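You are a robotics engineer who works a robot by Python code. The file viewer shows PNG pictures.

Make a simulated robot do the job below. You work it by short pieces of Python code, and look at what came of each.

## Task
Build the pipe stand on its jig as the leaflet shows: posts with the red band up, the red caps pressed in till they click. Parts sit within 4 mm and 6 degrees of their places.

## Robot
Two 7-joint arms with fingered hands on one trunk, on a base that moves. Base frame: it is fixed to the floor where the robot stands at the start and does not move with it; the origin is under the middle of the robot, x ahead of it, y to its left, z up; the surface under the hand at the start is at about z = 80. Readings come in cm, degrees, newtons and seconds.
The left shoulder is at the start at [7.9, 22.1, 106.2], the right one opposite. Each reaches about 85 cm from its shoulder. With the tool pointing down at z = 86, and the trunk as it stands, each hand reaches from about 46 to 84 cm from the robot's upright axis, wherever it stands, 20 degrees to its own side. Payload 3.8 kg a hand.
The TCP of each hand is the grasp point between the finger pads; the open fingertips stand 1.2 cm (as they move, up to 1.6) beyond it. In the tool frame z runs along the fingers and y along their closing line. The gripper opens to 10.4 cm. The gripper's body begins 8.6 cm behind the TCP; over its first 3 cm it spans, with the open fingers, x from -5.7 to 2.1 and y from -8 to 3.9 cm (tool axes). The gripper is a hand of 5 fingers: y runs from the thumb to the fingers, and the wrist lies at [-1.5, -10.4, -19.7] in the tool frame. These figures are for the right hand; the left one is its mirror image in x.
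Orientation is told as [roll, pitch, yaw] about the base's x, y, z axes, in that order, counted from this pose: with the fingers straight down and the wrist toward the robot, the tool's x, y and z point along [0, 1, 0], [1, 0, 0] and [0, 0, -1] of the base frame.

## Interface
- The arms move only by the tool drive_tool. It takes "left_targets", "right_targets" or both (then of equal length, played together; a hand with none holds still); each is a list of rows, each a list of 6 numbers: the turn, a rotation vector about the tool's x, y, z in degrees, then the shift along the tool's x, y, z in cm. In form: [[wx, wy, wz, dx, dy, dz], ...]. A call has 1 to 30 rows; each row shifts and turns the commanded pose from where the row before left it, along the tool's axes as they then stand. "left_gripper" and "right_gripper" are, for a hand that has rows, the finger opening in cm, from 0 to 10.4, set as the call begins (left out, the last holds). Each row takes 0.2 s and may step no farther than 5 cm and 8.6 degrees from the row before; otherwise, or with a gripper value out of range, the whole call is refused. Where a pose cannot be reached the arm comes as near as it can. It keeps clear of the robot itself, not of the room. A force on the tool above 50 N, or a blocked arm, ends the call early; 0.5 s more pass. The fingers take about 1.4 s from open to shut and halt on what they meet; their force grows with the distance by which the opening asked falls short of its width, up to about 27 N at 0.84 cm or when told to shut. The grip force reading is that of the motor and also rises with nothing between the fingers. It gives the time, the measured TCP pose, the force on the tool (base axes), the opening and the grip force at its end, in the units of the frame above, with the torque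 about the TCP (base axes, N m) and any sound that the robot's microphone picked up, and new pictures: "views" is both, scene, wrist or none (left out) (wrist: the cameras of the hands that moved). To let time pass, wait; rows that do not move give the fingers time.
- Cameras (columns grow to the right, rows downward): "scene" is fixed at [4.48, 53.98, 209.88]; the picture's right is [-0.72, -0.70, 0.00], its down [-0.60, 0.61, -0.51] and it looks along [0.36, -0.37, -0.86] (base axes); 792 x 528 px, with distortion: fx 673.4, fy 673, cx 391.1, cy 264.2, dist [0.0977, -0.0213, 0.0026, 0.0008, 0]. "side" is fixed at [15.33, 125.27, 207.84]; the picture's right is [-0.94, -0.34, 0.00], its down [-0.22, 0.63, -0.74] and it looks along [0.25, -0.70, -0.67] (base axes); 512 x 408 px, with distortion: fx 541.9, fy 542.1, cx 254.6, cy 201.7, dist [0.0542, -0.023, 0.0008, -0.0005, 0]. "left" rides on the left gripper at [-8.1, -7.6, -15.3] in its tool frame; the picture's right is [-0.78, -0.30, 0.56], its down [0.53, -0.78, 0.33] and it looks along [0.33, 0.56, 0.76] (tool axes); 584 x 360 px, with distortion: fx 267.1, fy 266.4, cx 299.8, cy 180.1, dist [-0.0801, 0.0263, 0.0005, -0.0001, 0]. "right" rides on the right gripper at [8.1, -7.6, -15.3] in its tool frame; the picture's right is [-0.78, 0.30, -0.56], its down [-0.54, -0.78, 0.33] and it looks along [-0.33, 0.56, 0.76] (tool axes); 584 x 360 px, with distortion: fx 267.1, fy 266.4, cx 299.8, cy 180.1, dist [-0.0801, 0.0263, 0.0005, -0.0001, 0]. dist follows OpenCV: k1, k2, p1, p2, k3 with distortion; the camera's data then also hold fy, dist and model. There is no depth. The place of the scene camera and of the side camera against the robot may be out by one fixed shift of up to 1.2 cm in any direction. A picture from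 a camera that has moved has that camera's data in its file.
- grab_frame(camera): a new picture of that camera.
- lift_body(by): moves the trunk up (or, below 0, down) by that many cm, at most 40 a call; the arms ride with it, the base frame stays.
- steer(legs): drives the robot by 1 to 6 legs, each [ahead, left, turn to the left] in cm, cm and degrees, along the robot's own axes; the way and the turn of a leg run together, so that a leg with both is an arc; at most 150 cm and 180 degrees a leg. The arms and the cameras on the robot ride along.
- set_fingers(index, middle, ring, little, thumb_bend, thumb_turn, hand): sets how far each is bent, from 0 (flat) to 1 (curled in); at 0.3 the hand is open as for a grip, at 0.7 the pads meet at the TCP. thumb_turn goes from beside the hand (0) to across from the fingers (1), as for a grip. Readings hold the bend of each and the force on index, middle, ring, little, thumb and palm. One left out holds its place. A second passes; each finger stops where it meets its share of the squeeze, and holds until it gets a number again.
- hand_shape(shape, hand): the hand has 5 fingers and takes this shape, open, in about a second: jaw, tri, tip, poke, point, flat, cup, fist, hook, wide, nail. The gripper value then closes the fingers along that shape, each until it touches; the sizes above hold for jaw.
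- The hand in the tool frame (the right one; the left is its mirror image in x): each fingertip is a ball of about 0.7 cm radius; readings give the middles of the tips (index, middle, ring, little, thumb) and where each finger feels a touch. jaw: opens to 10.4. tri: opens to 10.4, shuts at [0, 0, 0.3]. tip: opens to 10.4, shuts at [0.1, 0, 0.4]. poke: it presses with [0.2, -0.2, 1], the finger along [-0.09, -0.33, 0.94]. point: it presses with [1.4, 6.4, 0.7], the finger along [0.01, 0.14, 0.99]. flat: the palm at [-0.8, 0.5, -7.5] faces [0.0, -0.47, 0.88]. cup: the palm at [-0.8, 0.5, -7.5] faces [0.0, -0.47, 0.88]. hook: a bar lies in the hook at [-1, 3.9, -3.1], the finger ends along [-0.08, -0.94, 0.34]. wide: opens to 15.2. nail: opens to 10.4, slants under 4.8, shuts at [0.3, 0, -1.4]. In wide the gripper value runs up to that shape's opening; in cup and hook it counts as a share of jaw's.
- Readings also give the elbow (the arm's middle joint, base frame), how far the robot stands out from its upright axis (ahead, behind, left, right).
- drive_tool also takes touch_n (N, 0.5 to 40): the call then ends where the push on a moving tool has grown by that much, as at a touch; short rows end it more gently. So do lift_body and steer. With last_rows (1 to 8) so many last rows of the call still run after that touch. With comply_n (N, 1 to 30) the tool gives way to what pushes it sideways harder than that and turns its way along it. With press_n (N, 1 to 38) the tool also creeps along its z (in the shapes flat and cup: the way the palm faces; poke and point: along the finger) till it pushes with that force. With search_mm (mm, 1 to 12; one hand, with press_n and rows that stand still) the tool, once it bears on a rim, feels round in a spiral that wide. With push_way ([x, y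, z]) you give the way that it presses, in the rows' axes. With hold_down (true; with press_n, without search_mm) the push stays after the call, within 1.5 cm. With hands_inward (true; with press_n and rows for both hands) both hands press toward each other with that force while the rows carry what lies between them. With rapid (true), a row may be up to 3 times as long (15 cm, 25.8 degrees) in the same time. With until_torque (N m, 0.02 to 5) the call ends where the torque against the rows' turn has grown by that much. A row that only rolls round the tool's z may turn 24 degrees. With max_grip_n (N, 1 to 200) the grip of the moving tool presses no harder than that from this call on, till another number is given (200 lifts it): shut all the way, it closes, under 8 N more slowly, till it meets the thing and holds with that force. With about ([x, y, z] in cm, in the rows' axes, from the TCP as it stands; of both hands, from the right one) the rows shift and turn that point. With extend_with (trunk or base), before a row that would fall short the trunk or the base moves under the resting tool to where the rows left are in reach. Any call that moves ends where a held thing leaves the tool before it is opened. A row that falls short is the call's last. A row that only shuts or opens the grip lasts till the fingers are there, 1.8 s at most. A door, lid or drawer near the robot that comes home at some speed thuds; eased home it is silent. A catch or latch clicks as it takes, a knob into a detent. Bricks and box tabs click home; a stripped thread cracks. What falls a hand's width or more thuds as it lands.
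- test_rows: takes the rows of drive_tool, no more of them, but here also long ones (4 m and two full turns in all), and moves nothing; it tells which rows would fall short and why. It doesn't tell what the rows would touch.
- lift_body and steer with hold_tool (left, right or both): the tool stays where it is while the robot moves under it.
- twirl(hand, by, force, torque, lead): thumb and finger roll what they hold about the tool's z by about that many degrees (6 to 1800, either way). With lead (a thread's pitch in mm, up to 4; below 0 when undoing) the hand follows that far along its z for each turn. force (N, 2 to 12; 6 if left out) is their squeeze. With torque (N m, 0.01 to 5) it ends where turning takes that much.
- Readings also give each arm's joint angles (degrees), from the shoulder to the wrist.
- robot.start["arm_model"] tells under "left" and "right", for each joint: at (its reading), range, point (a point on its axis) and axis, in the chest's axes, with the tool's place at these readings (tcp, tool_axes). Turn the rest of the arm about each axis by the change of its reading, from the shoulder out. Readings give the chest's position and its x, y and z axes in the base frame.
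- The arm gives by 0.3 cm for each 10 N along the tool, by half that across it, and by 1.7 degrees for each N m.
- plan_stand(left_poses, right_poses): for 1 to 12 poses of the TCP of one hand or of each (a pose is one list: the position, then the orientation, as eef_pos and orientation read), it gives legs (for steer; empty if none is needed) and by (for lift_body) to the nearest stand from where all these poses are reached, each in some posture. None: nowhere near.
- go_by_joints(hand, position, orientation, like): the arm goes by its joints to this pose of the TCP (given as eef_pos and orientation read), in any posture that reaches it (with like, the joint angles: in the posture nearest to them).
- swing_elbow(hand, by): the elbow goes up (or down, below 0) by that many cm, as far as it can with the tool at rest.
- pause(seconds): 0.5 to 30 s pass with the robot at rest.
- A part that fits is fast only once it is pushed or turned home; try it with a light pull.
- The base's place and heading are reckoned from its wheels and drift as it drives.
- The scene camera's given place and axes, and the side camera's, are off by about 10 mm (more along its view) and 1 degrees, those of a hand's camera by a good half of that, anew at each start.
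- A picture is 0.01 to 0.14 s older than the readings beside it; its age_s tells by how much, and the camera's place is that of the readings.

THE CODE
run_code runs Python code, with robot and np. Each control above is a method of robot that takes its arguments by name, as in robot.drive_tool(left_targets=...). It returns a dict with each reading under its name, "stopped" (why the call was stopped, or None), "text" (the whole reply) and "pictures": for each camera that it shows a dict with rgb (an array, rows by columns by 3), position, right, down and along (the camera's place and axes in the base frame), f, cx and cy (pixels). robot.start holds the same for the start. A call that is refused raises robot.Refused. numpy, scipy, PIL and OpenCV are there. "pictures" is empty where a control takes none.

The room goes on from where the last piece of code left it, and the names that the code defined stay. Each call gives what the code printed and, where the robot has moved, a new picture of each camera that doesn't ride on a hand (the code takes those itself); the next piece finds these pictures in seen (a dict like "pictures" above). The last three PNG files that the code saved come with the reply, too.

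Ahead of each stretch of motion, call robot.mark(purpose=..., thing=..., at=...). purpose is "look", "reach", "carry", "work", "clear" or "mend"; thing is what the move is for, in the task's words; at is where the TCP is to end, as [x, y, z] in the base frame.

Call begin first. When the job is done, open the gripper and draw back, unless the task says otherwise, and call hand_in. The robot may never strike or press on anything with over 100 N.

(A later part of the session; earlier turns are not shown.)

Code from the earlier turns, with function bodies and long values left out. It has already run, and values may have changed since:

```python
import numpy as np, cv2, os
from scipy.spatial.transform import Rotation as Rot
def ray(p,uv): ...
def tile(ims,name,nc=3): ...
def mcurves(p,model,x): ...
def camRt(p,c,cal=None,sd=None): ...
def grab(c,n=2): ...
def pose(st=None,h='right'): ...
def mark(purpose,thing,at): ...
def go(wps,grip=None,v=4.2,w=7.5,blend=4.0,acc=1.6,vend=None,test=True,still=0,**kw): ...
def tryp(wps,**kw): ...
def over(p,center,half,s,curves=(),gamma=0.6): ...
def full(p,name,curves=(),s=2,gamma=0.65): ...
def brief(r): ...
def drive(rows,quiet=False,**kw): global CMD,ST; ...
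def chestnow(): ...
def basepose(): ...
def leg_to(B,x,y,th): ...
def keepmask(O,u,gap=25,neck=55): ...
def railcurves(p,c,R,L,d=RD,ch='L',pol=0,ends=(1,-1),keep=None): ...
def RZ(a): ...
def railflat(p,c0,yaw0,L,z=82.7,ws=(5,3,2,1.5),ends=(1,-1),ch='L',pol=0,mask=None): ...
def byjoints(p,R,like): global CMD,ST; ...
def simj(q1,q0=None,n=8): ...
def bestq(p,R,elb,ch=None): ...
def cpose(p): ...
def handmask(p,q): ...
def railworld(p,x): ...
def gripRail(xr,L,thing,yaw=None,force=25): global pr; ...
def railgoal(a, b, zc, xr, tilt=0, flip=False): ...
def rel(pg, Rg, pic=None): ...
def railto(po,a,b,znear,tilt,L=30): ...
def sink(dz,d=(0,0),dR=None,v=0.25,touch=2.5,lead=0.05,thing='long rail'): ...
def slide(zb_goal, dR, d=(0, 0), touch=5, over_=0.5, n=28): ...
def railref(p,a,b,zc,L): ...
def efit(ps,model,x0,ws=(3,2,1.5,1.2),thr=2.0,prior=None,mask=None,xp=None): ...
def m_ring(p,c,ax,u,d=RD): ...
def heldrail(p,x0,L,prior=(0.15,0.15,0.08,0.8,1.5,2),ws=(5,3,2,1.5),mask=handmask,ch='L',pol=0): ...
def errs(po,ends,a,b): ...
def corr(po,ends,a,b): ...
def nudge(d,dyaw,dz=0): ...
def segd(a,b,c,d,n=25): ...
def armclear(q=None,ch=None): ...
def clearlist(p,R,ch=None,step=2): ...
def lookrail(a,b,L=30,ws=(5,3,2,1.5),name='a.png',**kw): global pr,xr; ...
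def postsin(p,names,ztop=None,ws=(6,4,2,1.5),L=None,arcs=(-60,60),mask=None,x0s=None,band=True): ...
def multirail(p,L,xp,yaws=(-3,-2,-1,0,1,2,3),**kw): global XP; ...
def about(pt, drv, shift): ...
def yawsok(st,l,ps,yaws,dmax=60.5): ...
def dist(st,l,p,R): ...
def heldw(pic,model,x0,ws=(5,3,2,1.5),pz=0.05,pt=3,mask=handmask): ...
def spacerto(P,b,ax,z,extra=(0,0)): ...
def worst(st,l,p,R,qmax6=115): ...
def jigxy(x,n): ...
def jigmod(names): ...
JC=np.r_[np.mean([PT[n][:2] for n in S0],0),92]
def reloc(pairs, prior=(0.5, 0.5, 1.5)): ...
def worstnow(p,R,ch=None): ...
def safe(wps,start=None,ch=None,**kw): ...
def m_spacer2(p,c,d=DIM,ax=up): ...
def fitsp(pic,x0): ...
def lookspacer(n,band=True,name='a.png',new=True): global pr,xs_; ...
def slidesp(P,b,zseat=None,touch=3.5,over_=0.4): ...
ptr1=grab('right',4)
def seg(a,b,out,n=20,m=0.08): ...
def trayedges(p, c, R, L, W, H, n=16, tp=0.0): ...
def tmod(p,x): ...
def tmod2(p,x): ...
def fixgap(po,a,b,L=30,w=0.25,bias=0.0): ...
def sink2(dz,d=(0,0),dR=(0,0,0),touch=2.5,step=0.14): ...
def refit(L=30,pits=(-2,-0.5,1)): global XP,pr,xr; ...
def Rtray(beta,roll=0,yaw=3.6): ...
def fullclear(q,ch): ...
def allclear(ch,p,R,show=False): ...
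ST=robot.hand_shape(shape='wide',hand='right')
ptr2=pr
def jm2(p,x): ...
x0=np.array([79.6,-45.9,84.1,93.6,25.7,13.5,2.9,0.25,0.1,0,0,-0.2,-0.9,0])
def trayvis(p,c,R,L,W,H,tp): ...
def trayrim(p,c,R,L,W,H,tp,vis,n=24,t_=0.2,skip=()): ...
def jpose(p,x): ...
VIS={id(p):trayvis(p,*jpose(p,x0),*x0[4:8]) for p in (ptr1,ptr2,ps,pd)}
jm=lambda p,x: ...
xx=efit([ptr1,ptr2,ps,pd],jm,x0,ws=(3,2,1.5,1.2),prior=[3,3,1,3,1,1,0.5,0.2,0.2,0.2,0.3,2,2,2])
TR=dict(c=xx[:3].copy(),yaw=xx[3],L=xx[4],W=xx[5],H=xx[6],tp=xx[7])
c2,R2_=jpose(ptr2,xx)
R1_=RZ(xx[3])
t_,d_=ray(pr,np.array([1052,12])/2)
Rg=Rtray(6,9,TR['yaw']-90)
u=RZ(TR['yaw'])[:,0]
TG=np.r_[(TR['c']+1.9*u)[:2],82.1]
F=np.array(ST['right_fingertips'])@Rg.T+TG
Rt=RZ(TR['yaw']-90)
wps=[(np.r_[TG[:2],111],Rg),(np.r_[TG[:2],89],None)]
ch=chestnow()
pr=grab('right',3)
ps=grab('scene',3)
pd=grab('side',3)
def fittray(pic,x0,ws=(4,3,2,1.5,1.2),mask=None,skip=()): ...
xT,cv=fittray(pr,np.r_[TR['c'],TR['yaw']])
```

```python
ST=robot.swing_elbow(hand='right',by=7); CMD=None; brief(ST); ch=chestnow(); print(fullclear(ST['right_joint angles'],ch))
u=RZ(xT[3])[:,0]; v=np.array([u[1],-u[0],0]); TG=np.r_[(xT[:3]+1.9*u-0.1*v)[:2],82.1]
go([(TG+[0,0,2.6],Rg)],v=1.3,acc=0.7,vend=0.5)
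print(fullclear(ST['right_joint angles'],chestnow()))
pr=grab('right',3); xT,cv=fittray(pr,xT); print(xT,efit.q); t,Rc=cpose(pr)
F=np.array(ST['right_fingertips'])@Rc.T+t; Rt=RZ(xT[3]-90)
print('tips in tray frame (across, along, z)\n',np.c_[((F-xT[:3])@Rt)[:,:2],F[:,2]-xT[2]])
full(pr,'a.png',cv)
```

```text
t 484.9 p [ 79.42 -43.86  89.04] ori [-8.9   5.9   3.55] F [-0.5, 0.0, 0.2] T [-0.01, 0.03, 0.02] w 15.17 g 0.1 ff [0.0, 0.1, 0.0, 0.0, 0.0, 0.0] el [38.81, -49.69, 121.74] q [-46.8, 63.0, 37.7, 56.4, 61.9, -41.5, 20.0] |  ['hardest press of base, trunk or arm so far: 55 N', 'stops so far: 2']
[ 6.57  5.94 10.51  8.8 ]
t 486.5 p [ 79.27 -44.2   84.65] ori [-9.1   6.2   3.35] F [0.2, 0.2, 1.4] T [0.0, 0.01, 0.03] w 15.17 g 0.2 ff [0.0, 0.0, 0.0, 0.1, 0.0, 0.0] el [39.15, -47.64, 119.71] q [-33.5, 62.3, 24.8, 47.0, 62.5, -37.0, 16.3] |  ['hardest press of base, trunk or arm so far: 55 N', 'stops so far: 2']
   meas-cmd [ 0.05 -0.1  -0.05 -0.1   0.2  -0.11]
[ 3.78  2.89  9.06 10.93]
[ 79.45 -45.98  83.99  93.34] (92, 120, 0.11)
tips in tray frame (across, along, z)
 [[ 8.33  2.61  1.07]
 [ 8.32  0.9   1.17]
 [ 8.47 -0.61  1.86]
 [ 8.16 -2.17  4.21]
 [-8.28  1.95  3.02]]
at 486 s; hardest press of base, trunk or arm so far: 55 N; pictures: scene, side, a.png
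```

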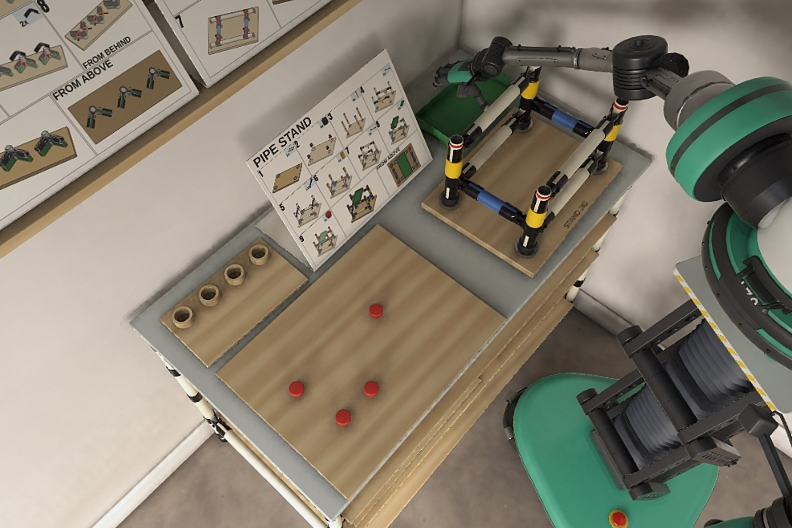

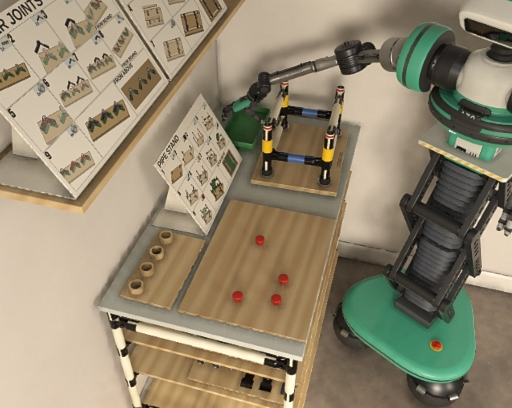

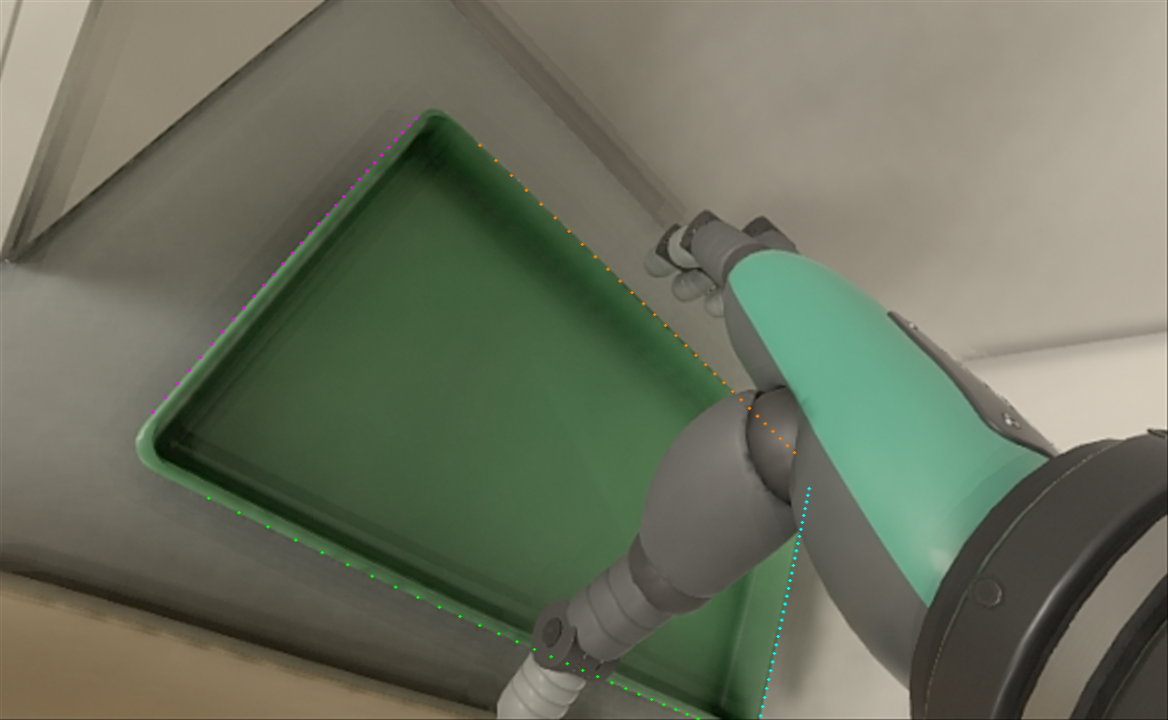

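```python
p,R=pose(); dz=t[2]-xT[2]-(84.65-83.99); print(dz)
go([(p-[0,0,2.68],None)],v=0.9,acc=0.5,vend=0.3)
print(fullclear(ST['right_joint angles'],chestnow())); assert np.linalg.norm(ST['right_wrist_force'])<4 and not ST['stopped']
drive([[0]*6],right_gripper=0,max_grip_n=14); print(ST['right_fingertips'],ST['right_touch'],ST['right_bend'])
pr=grab('right',3); xT2,cv=fittray(pr,xT); print(xT2,efit.q); t,Rc=cpose(pr)
F=np.array(ST['right_fingertips'])@Rc.T+t; Rt=RZ(xT2[3]-90)
print('tips in tray frame (across, along, z)\n',np.c_[((F-xT2[:3])@Rt)[:,:2],F[:,2]-xT2[2]])
full(pr,'a.png',cv)
```

```text
-0.027005753001887456
t 487.7 p [ 79.2  -44.29  82.03] ori [-9.1   6.3   3.35] F [0.3, 0.6, -0.1] T [0.0, 0.03, -0.01] w 15.17 g 0.0 ff [0.1, 0.0, 0.0, 0.1, 0.4, 0.0] el [39.51, -45.56, 117.5] q [-22.1, 60.4, 17.7, 38.6, 62.3, -34.6, 10.7] |  ['hardest press of base, trunk or arm so far: 55 N', 'stops so far: 2']
   meas-cmd [-0.04 -0.19  0.01 -0.1   0.3  -0.11]
[ 1.4   1.35  8.4  13.07]
t 488.6 p [ 79.24 -44.27  82.09] ori [-9.2   6.2   3.35] F [1.2, 0.2, 2.2] T [0.01, -0.05, 0.02] w 14.55 g 4.5 ff [0.0, 1.2, 0.7, 0.0, 1.0, 0.1] el [39.51, -45.56, 117.5] q [-22.2, 60.5, 17.8, 38.7, 62.3, -34.5, 10.9] |  ['hardest press of base, trunk or arm so far: 55 N', 'stops so far: 2']
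   meas-cmd [-0.   -0.17  0.07 -0.2   0.2  -0.1 ]
[[0.66, 7.95, -1.35], [-1.12, 7.32, -0.52], [-2.66, 7.34, -0.85], [-4.38, 7.02, -3.02], [-0.06, -8.39, -1.49]] [None, [-1.12, 6.72, -0.3], [-2.8, 6.51, -2.4], None, [0.1, -7.32, -1.35]] [0.16, 0.22, 0.21, 0.12, 0.0, 1.0]
[ 79.29 -45.95  83.95  93.51] (74, 120, 0.11)
tips in tray frame (across, along, z)
 [[ 8.19  2.64 -1.65]
 [ 7.5   0.75 -2.12]
 [ 7.58 -0.72 -1.56]
 [ 7.53 -2.08  0.88]
 [-8.03  1.96  0.37]]
at 489 s; hardest press of base, trunk or arm so far: 55 N; pictures: scene, side, a.png
```

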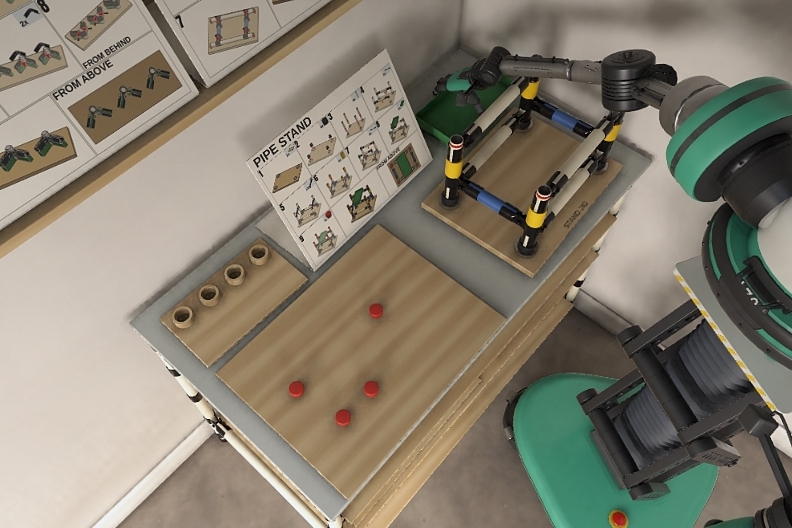

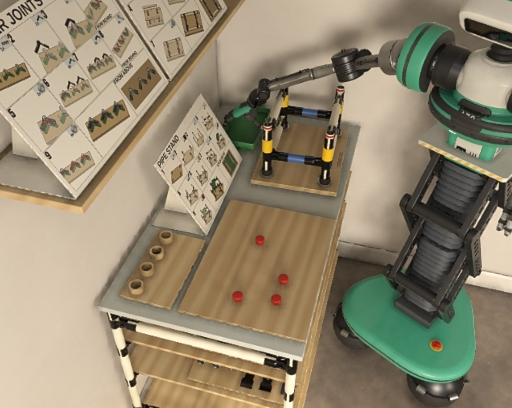

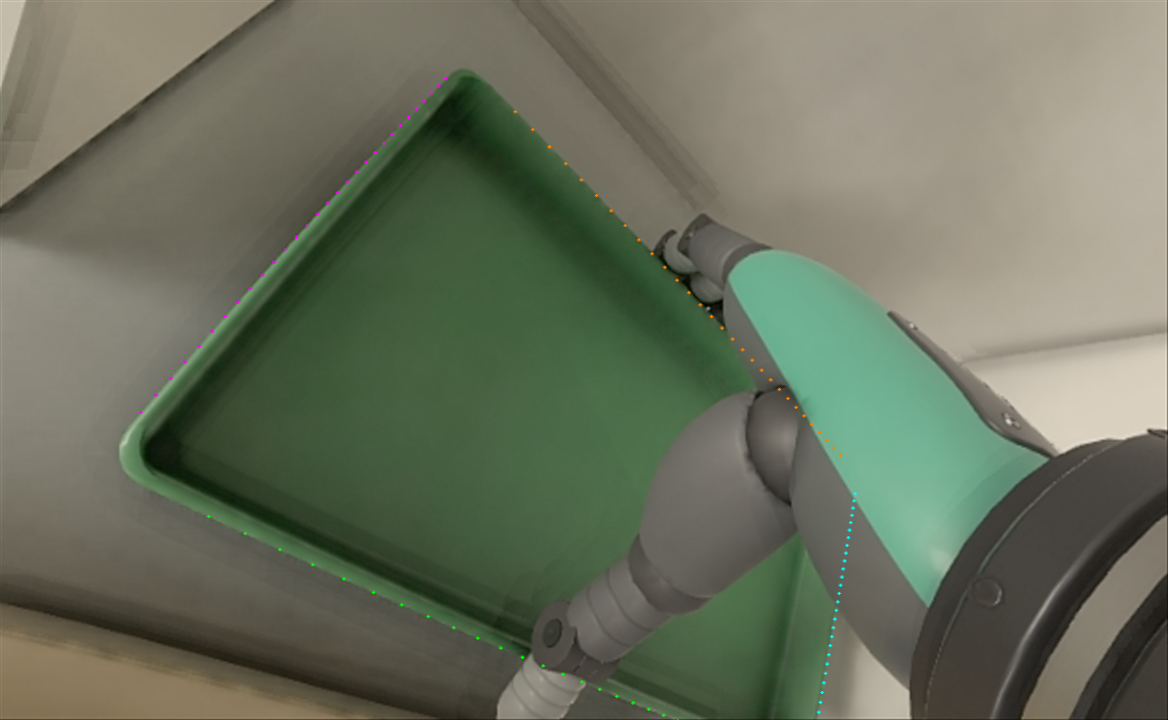

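```python
ST=robot.pause(seconds=1.0); brief(ST); print(ST['right_fingertips'],ST['right_touch'],ST['right_bend'],ST['right_mean force'])
pr=grab('right',3); xT2,cv=fittray(pr,xT2); print(xT2,efit.q); t,Rc=cpose(pr)
F=np.array(ST['right_fingertips'])@Rc.T+t; Rt=RZ(xT2[3]-90)
print('tips in tray frame (across, along, z)\n',np.c_[((F-xT2[:3])@Rt)[:,:2],F[:,2]-xT2[2]])
ps=grab('scene',3); pd=grab('side',3)
tile([over(ps,[78,-44,86],(60,50),7.2,gamma=0.6),over(pd,[78,-44,86],(40,33.34),10.8,gamma=0.6)],'b.png')
```

```text
t 489.6 p [ 79.24 -44.31  82.07] ori [-8.9   6.5   3.35] F [0.1, 0.8, 2.4] T [0.0, 0.16, -0.01] w 14.42 g 4.9 ff [1.0, 1.3, 0.3, 0.0, 3.7, 0.0] el [39.81, -45.26, 117.63] q [-22.1, 60.6, 17.7, 38.6, 62.5, -34.9, 10.6] |  ['hardest press of base, trunk or arm so far: 55 N', 'stops so far: 2']
[[0.64, 7.74, -1.12], [-1.1, 7.3, -0.56], [-2.73, 7.38, -0.85], [-4.34, 6.78, -2.79], [0.04, -8.14, -1.45]] [[0.77, 6.6, -2.95], [-1.16, 6.82, -0.43], [-2.7, 6.75, -0.81], None, [-0.02, -7.13, -1.33]] [0.19, 0.22, 0.21, 0.15, 0.0, 1.0] [0.1, 0.34, 2.49]
[ 79.25 -45.92  84.01  93.42] (73, 120, 0.12)
tips in tray frame (across, along, z)
 [[ 7.92  2.58 -1.83]
 [ 7.45  0.78 -2.06]
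 [ 7.59 -0.79 -1.53]
 [ 7.23 -2.07  0.7 ]
 [-7.81  2.06  0.34]]
at 490 s; hardest press of base, trunk or arm so far: 55 N; pictures: scene, side, b.png
```

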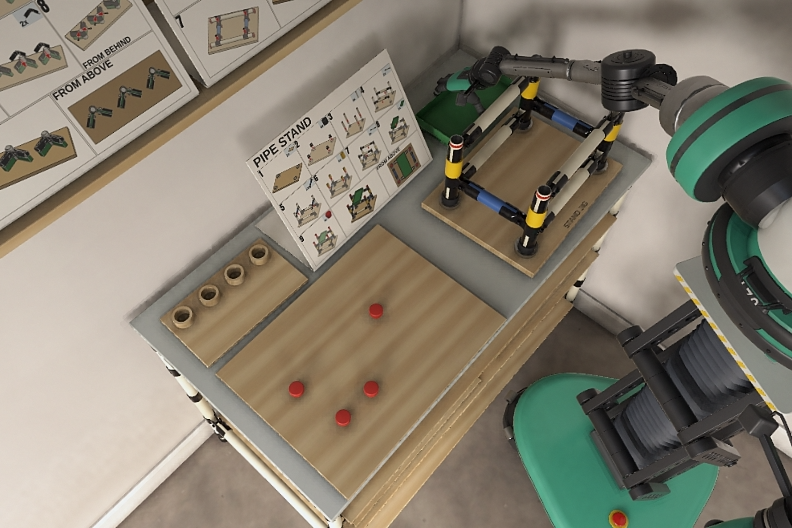

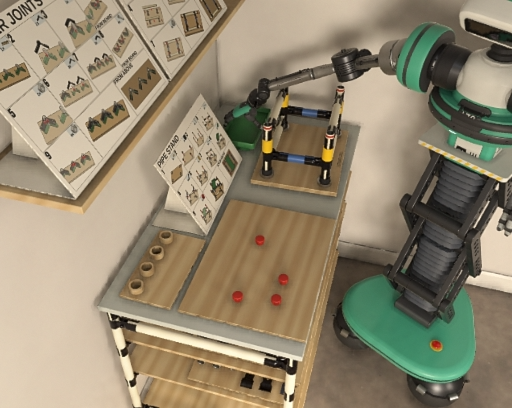

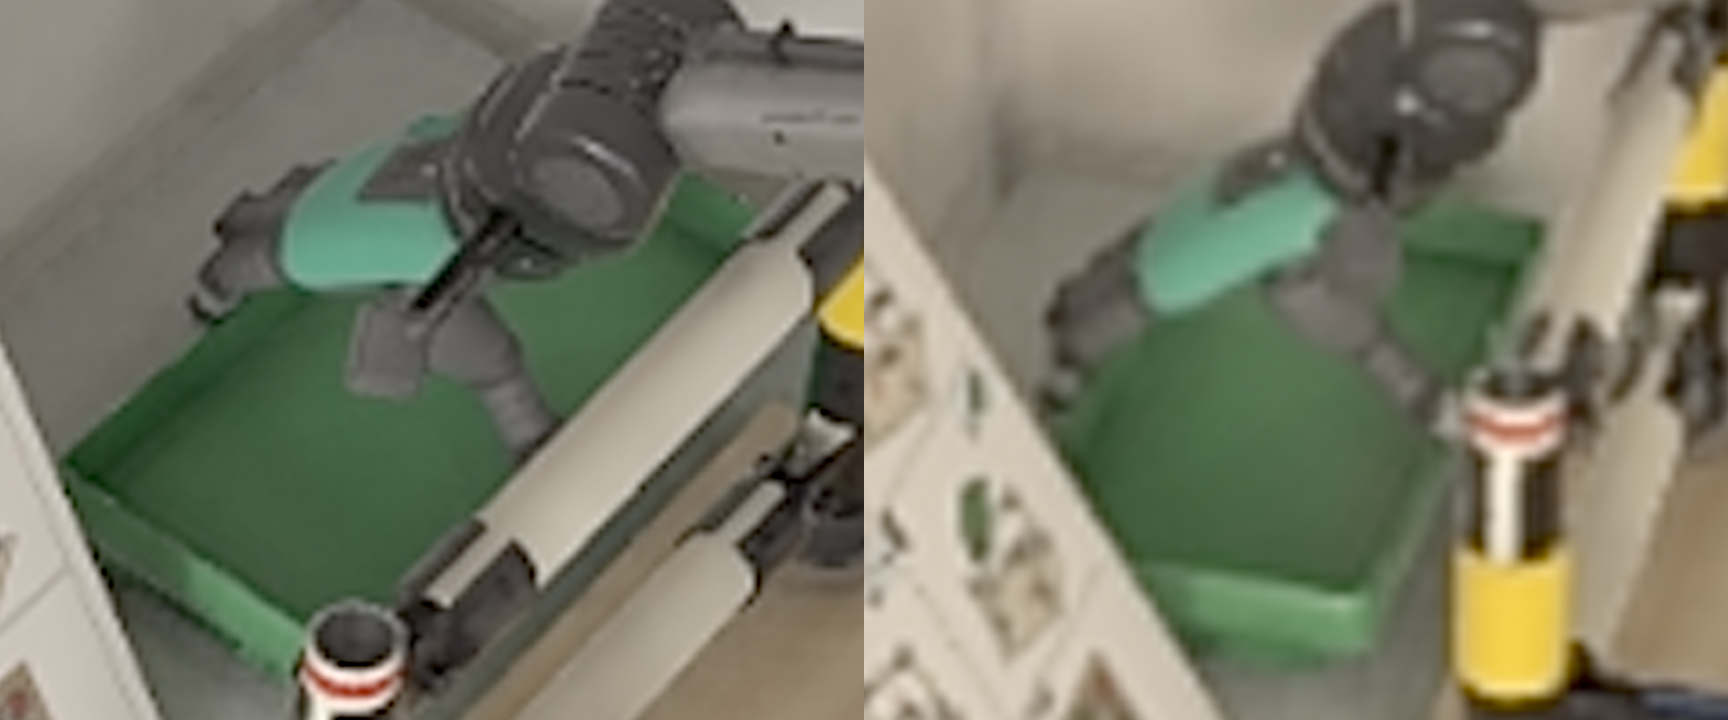

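```python
p,R=pose(); mark('mend','green tray',p+[-1.3,0,0.6])
ST=robot.set_fingers(index=0.09,middle=0.1,ring=0.1,little=0.06,thumb_bend=0.0,hand='right'); CMD=None; brief(ST); print(ST['right_fingertips'],ST['right_touch'],ST['right_bend'])
pr=grab('right',3); xT2,cv=fittray(pr,xT2); print(xT2,efit.q); t,Rc=cpose(pr)
Rt=RZ(xT2[3]-90); tips=np.array(ST['right_fingertips'])
def tipsat(p,R,tips): F=np.array(tips)@R.T+p; return np.c_[((F-xT2[:3])@Rt)[:,:2],F[:,2]-xT2[2]]
print(tipsat(t,Rc,tips))
```

```text
t 490.9 p [ 79.29 -44.26  82.07] ori [-9.1   6.2   3.25] F [-2.0, 0.2, 3.0] T [-0.05, -0.08, -0.06] w 14.77 g 3.2 ff [2.0, 0.6, 1.1, 0.0, 3.9, 0.1] el [39.75, -45.42, 117.49] q [-22.2, 60.5, 17.7, 38.8, 62.2, -34.7, 11.2] |  ['hardest press of base, trunk or arm so far: 55 N', 'stops so far: 2']
[[0.7, 8.85, -1.66], [-1.1, 8.52, -0.67], [-2.96, 8.61, -1.47], [-5.08, 7.33, -3.22], [-1.92, -7.18, -0.6]] [[0.8, 7.35, -3.15], [-1.09, 7.45, -2.84], [-2.99, 7.65, -2.48], None, [-1.62, -6.34, -1.23]] [0.09, 0.15, 0.11, 0.06, 0.11, 1.0]
[ 80.32 -46.62  84.06  97.91] (33, 120, 0.1)
[[ 8.35  2.83 -1.45]
 [ 7.8   0.94 -2.11]
 [ 7.87 -0.78 -1.04]
 [ 6.68 -2.51  1.15]
 [-7.82  1.35 -0.35]]
at 491 s; hardest press of base, trunk or arm so far: 55 N; pictures: scene, side
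```

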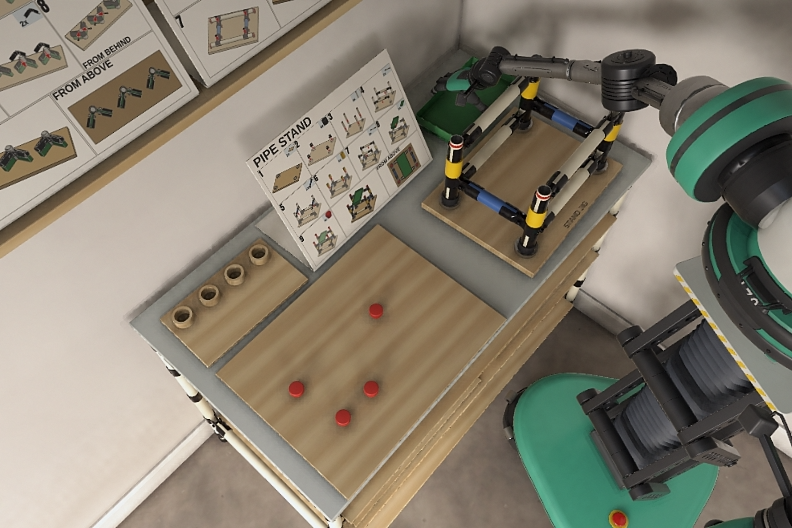

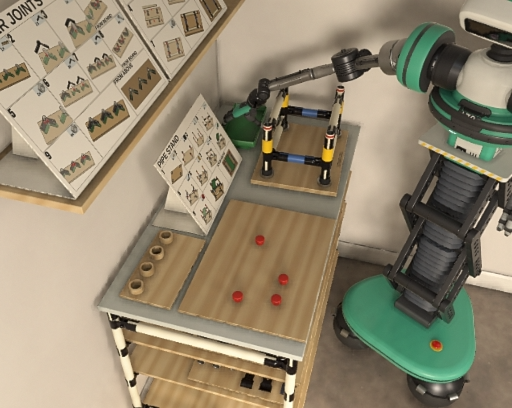

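```python
print(ST['text'])
best=None
for dx in (0,0.6,1.2):
  for dy in (-0.8,0):
    for dyaw in (-4,-2,0,2,4):
        x,cv=fittray(pr,np.r_[79.25+dx,-45.92+dy,84.0,93.4+dyaw],ws=(3,2,1.5)); sc=efit.q[0]/(1+3*efit.q[2])
        if best is None or sc>best[0]: best=(sc,x,cv,efit.q)
print(best[1],best[3]); xT2=best[1]; full(pr,'a.png',best[2])
ps=grab('scene',3); pd=grab('side',3)
tile([over(ps,[78,-44,86],(60,50),7.2,gamma=0.6),over(pd,[78,-44,86],(40,33.34),10.8,gamma=0.6)],'b.png')
```

```text
t: 490.9
left_eef_pos: [-8.21, 24.7, 125.32]
left_orientation: [-0.2, 0.3, 63.4]
left_wrist_force: [0.0, 1.8, 1.6]
left_mean force: [0.29, -0.17, -0.06]
left_ft_torque: [0.0, 0.03, 0.02]
left_width: 10.38
left_grasp_force: 0.1
left_shape: jaw
left_bend: [0.3, 0.3, 0.3, 0.3, 0.3, 0.97]
left_finger forces: [0.0, 0.0, 0.0, 0.1, 0.0, 0.1]
left_fingertips: [[-0.55, 5.8, 0.28], [1.1, 5.85, 0.37], [2.8, 5.95, -0.03], [4.3, 5.65, -1.9], [0.01, -5.94, 0.17]]
left_joint angles: [49.8, 61.8, -15.7, 129.3, 67.0, -105.5, 43.0]
left_elbow: [-38.84, 10.68, 124.0]
right_eef_pos: [77.45, -47.63, 82.07]
right_orientation: [-9.1, 6.2, 0.8]
right_wrist_force: [-2.0, 0.2, 3.0]
right_mean force: [-0.48, 0.64, 2.49]
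right_ft_torque: [-0.05, -0.08, -0.06]
right_width: 14.77
right_grasp_force: 3.2
right_shape: fingers
right_bend: [0.09, 0.15, 0.11, 0.06, 0.11, 1.0]
right_finger forces: [2.0, 0.6, 1.1, 0.0, 3.9, 0.1]
right_fingertips: [[0.7, 8.85, -1.66], [-1.1, 8.52, -0.67], [-2.96, 8.61, -1.47], [-5.08, 7.33, -3.22], [-1.92, -7.18, -0.6]]
right_touch: [[0.8, 7.35, -3.15], [-1.09, 7.45, -2.84], [-2.99, 7.65, -2.48], -, [-1.62, -6.34, -1.23]]
right_joint angles: [-22.2, 60.5, 17.7, 38.8, 62.2, -34.7, 11.2]
right_elbow: [39.75, -45.42, 117.49]
trunk travel left (down, up): [-38.2, 7.5]
robot x, y, heading: [-2.36, -22.97, 63.4]
stands out: [47.8, 37.7, 55.5, 92.7]
chest position: [-3.77, -25.17, 131.33]
chest axes: [[0.4452, 0.8953, -0.0158], [-0.8954, 0.4452, -0.0003], [0.0068, 0.0143, 0.9999]]
hardest press of base, trunk or arm so far: 55 N
stops so far: 2
[ 80.39 -46.6   84.05  98.23] (77, 120, 0.11)
at 491 s; hardest press of base, trunk or arm so far: 55 N; pictures: a.png, b.png
```

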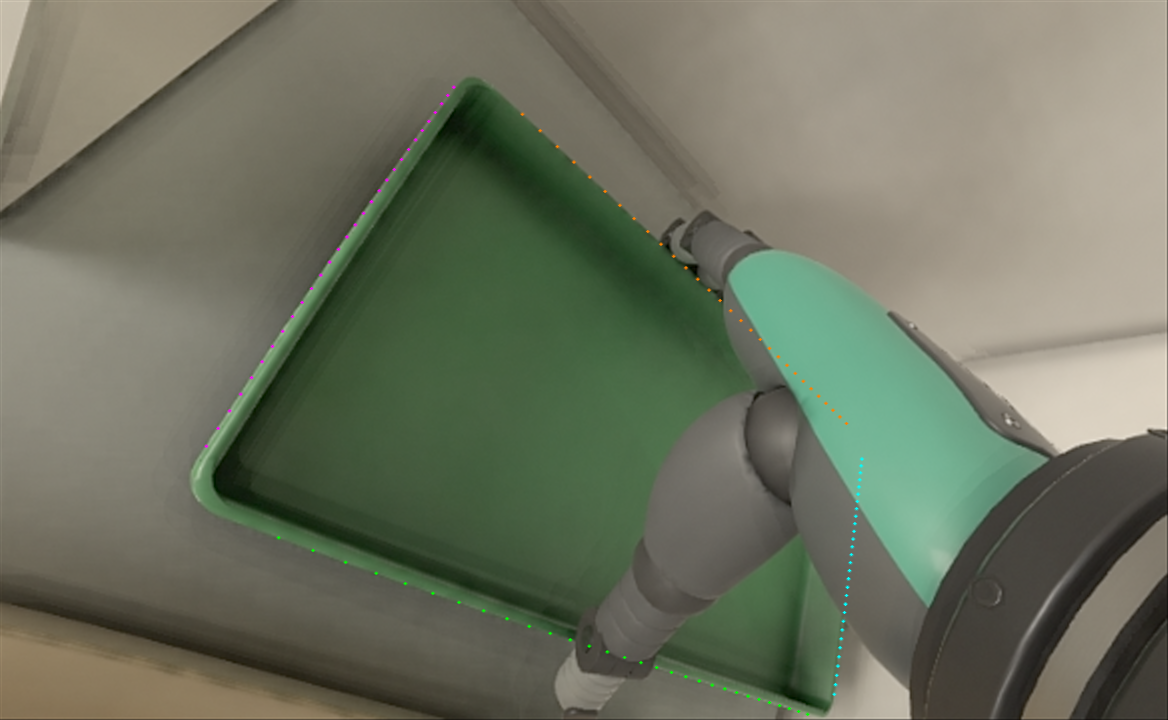

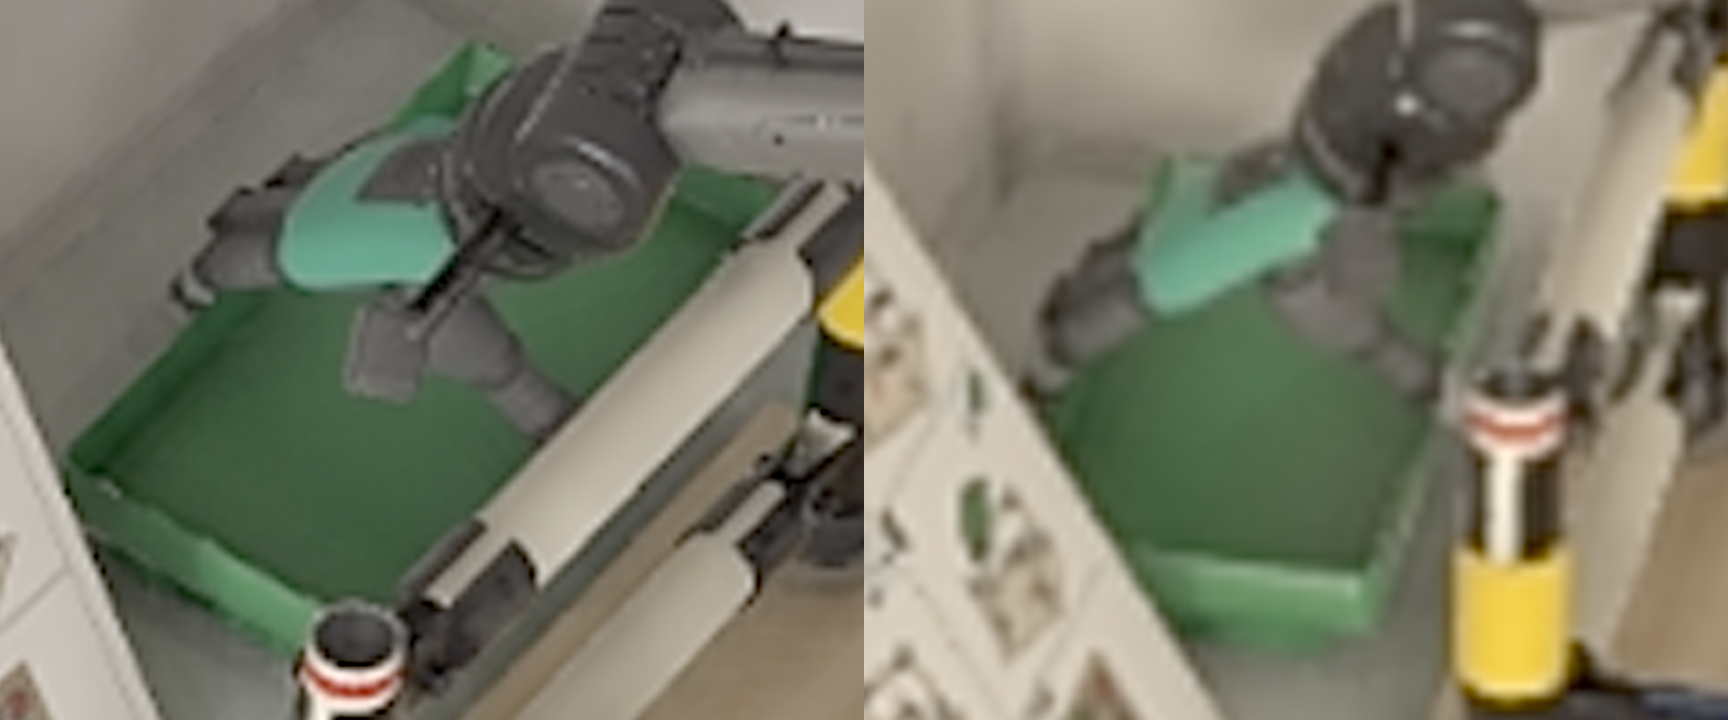

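```python
p,R=pose(); mark('reach','green tray',p)
ST=robot.set_fingers(index=0.45,middle=0.45,ring=0.45,thumb_bend=0.45,hand='right'); CMD=None; brief(ST); print(ST['right_fingertips'],ST['right_touch'],ST['right_bend'],ST['stopped'])
pr=grab('right',3)
def fittray6(pic,c0,R0,ws=(3,2,1.5,1.2),prior=(1,1,0.3,2,2,3),mask=None,skip=()):
    vis=trayvis(pic,c0,R0,TR['L'],TR['W'],TR['H'],TR['tp'])
    cr=lambda x:(c0+x[:3],Rot.from_rotvec(x[3:],degrees=True).as_matrix()@R0)
    mod=lambda p,x:trayrim(p,*cr(x),TR['L'],TR['W'],TR['H'],TR['tp'],vis,n=30,skip=skip)
    x=efit(pic,mod,np.zeros(6),ws=ws,prior=list(prior),mask=mask); return cr(x)+(mcurves(pic,mod,x),)
def multitray(pic,c0,R0,offs=None,**kw):
    best=None
    for dx,dy,dyaw in offs or [(dx,dy,dyaw) for dx,dy in ((0,0),(0.5,0),(-0.5,0),(0,0.5),(0,-0.5)) for dyaw in (0,-2,2)]:
        r=fittray6(pic,c0+[dx,dy,0],RZ(dyaw)@R0,**kw); sc=efit.q[0]/(1+3*efit.q[2])
        if best is None or sc>best[0]: best=(sc,r,efit.q)
    efit.q=best[2]; return best[1]
cT,RT,cv=multitray(pr,xT2[:3],RZ(xT2[3])); print(cT,np.degrees(np.arctan2(RT[1,0],RT[0,0])),np.degrees(RT[:2,2]),efit.q); full(pr,'a.png',cv)
```

```text
t 491.9 p [ 79.32 -44.25  82.33] ori [-9.2   6.3   3.55] F [1.9, -0.8, 4.5] T [-0.07, 0.11, 0.1] w 14.54 g 11.3 ff [2.7, 5.9, 3.6, 0.0, 10.6, 0.0] el [39.41, -45.42, 117.56] q [-22.3, 60.7, 17.9, 38.8, 62.5, -34.8, 10.4] |  ['hardest press of base, trunk or arm so far: 55 N', 'stops so far: 2']
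[[0.77, 8.5, -1.4], [-1.19, 7.98, -0.45], [-2.9, 8.19, -1.14], [-5.08, 7.33, -3.22], [-2.21, -7.16, -0.77]] [[0.86, 6.97, -2.86], [-1.24, 7.48, -0.28], [-3.05, 7.47, -2.25], None, [-1.94, -6.53, -0.89]] [0.11, 0.18, 0.14, 0.06, 0.13, 1.0] None
[ 80.11 -46.7   84.06] 98.56077854541154 [ 0.26 -0.04] (74, 120, 0.11)
at 492 s; hardest press of base, trunk or arm so far: 55 N; pictures: scene, side, a.png
```

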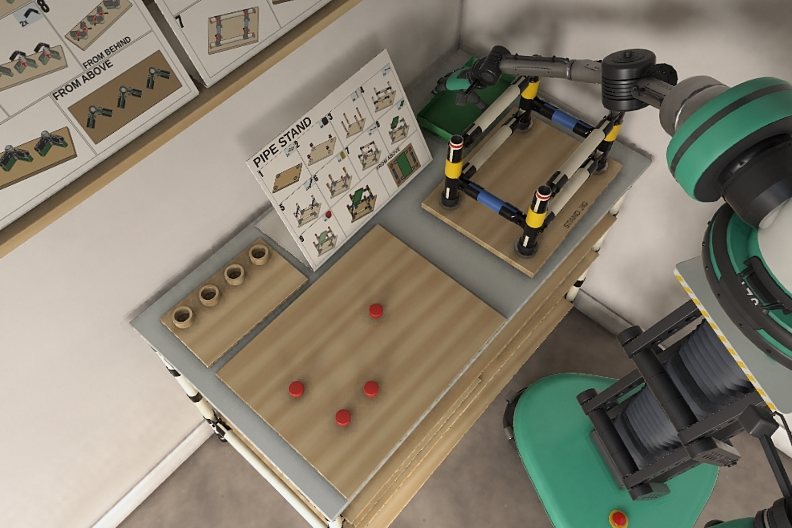

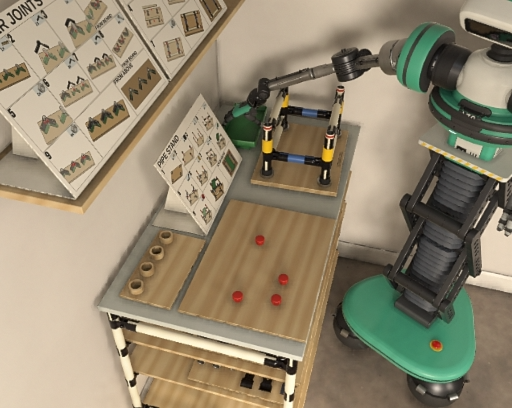

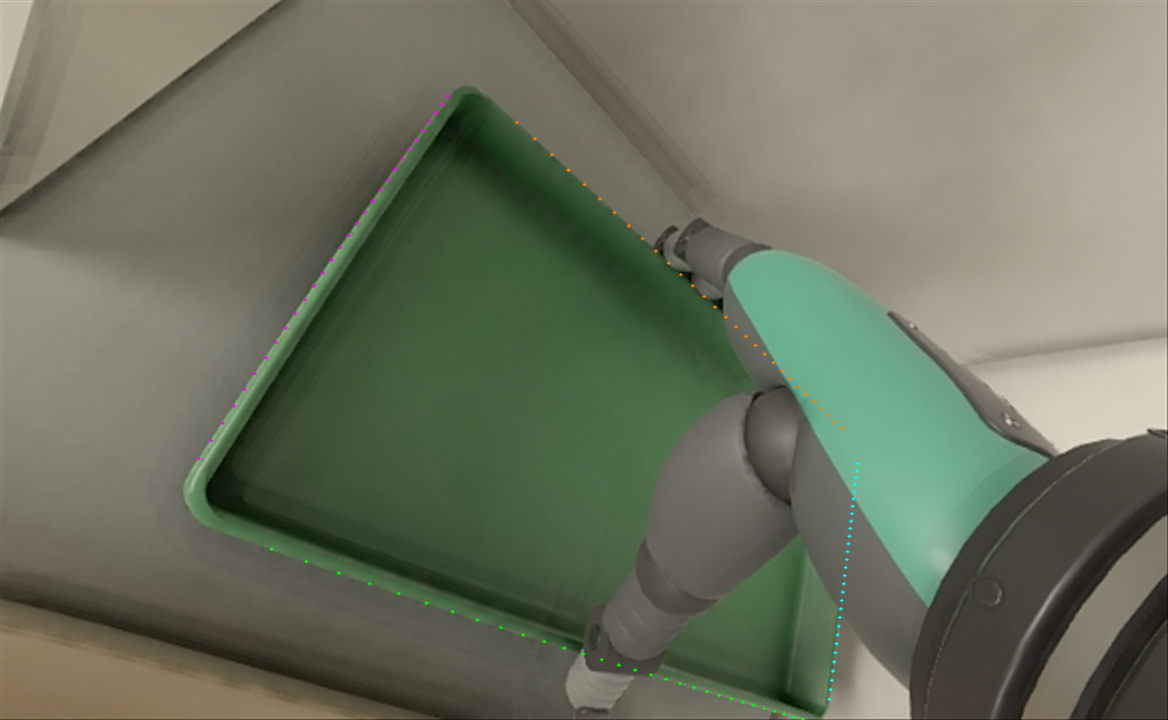

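```python
p,R=pose(); mark('carry','green tray',np.r_[JC[:2],103])
t0,R0c=cpose(pr); inh0=(R0c.T@(cT-t0),R0c.T@RT)
go([(p+[0.1,0,1.6],None)],v=0.35,acc=0.15,still=3); print(ST['right_mean force'],ST['right_fingertips'],ST['right_touch'],ST['stopped'])
pr=grab('right',3); t,Rc=cpose(pr)
cT,RT,cv=multitray(pr,t+Rc@inh0[0],Rc@inh0[1],prior=(1,1,0.7,4,4,3)); print(cT,np.degrees(np.arctan2(RT[1,0],RT[0,0])),np.degrees(RT[:2,2]),efit.q); print('in hand',inh0[0],Rc.T@(cT-t)); full(pr,'a.png',cv)
```

```text
t 493.8 p [ 79.29 -44.29  83.35] ori [-9.1   6.3   3.35] F [-1.1, -0.4, 0.6] T [0.01, -0.01, 0.03] w 13.58 g 0.0 ff [0.0, 0.0, 0.0, 0.0, 0.1, 0.0] el [39.45, -46.81, 118.51] q [-28.0, 61.4, 21.2, 43.1, 62.4, -35.8, 13.7] | stopped in row 8 (right hand): the held thing left the tool; the commanded pose is now the ['hardest press of base, trunk or arm so far: 55 N', 'stops so far: 2']
Traceback (most recent call last):
  File "code194", line 3, in <module>
    go([(p+[0.1,0,1.6],None)],v=0.35,acc=0.15,still=3); print(ST['right_mean force'],ST['right_fingertips'],ST['right_touch'],ST['stopped'])
                                                              ~~^^^^^^^^^^^^^^^^^^^^
KeyError: 'right_mean force'
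at 494 s; hardest press of base, trunk or arm so far: 55 N; pictures: scene, side
```

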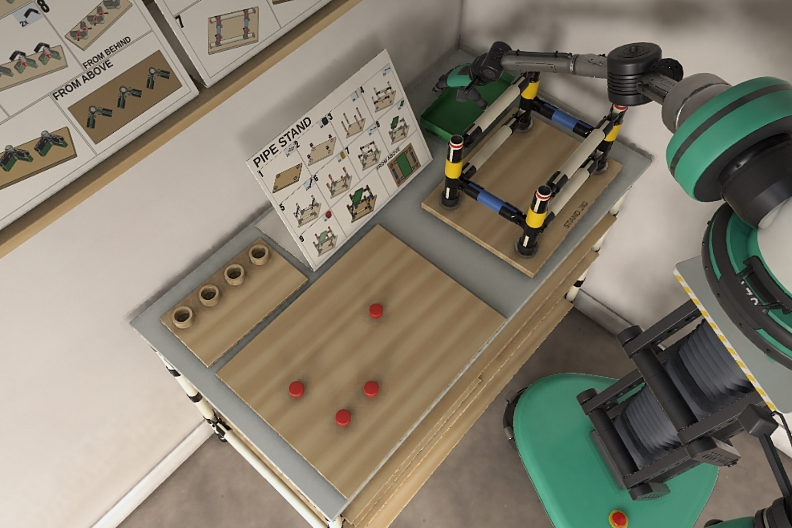

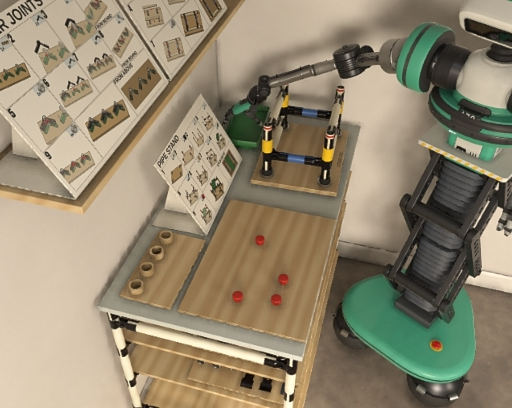

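```python
ST=robot.pause(seconds=0.5); brief(ST); print(ST['right_fingertips'],ST['right_touch'],ST['right_bend'])
pr=grab('right',3); t,Rc=cpose(pr)
cT,RT,cv=multitray(pr,cT,RT,offs=[(dx,dy,dyaw) for dx in (-1,-0.5,0,0.5) for dy in (0,0.6) for dyaw in (0,-2.5,2.5)]); print(cT,np.degrees(np.arctan2(RT[1,0],RT[0,0])),np.degrees(RT[:2,2]),efit.q); full(pr,'a.png',cv)
xT2=np.r_[cT,np.degrees(np.arctan2(RT[1,0],RT[0,0]))]; Rt=RZ(xT2[3]-90); print(tipsat(t,Rc,ST['right_fingertips']))
```

```text
t 494.3 p [ 79.29 -44.3   83.35] ori [-9.1   6.3   3.35] F [0.4, -0.4, 0.4] T [-0.02, 0.0, 0.0] w 13.5 g 0.0 ff [0.0, 0.1, 0.0, 0.1, 0.0, 0.0] el [39.45, -46.81, 118.51] q [-28.0, 61.4, 21.2, 43.1, 62.4, -35.8, 13.7] |  ['hardest press of base, trunk or arm so far: 55 N', 'stops so far: 2']
Traceback (most recent call last):
  File "code195", line 1, in <module>
    ST=robot.pause(seconds=0.5); brief(ST); print(ST['right_fingertips'],ST['right_touch'],ST['right_bend'])
                                                                         ~~^^^^^^^^^^^^^^^
KeyError: 'right_touch'
at 494 s; hardest press of base, trunk or arm so far: 55 N; pictures: scene, side
```

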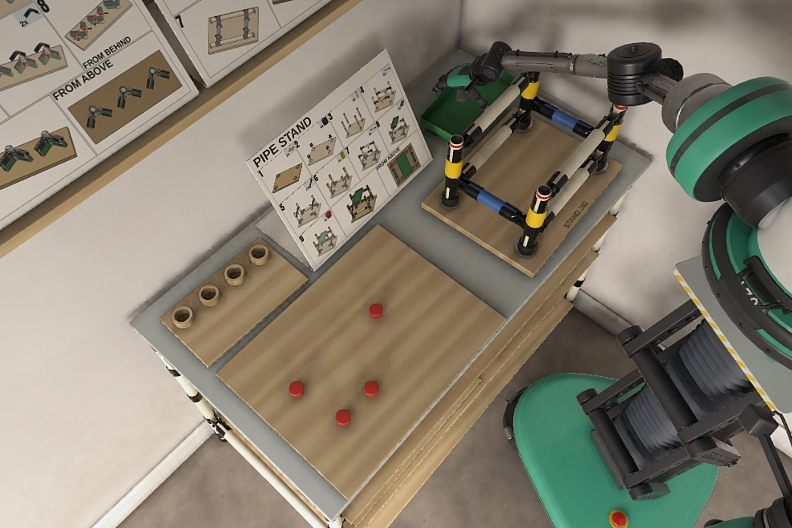

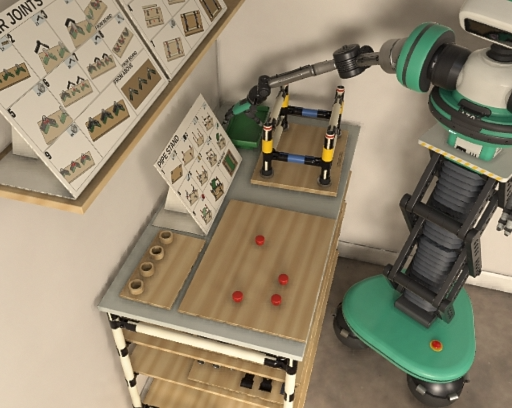

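```python
print(ST['right_fingertips'],ST['right_bend'])
pr=grab('right',3); t,Rc=cpose(pr)
cT,RT,cv=multitray(pr,cT,RT,offs=[(dx,dy,dyaw) for dx in (-1.5,-1,-0.5,0,0.5) for dy in (0,0.6) for dyaw in (0,-2.5,2.5)]); print(cT,np.degrees(np.arctan2(RT[1,0],RT[0,0])),np.degrees(RT[:2,2]),efit.q); full(pr,'a.png',cv)
xT2=np.r_[cT,np.degrees(np.arctan2(RT[1,0],RT[0,0]))]; Rt=RZ(xT2[3]-90); print(tipsat(t,Rc,ST['right_fingertips']))
```

```text
[[0.7, 8.29, -1.26], [-1.43, 7.18, -0.11], [-2.96, 7.63, -0.8], [-5.08, 7.33, -3.22], [-1.92, -6.41, -0.39]] [0.13, 0.23, 0.18, 0.06, 0.12, 1.0]
[ 79.18 -47.07  83.99] 97.8764199072742 [ 0.3  -0.03] (84, 120, 0.09)
[[ 8.91  2.8  -0.51]
 [ 7.55  0.62 -1.18]
 [ 7.99 -0.82 -0.31]
 [ 7.85 -2.53  2.43]
 [-5.92  1.23  0.64]]
at 494 s; hardest press of base, trunk or arm so far: 55 N; pictures: a.png
```

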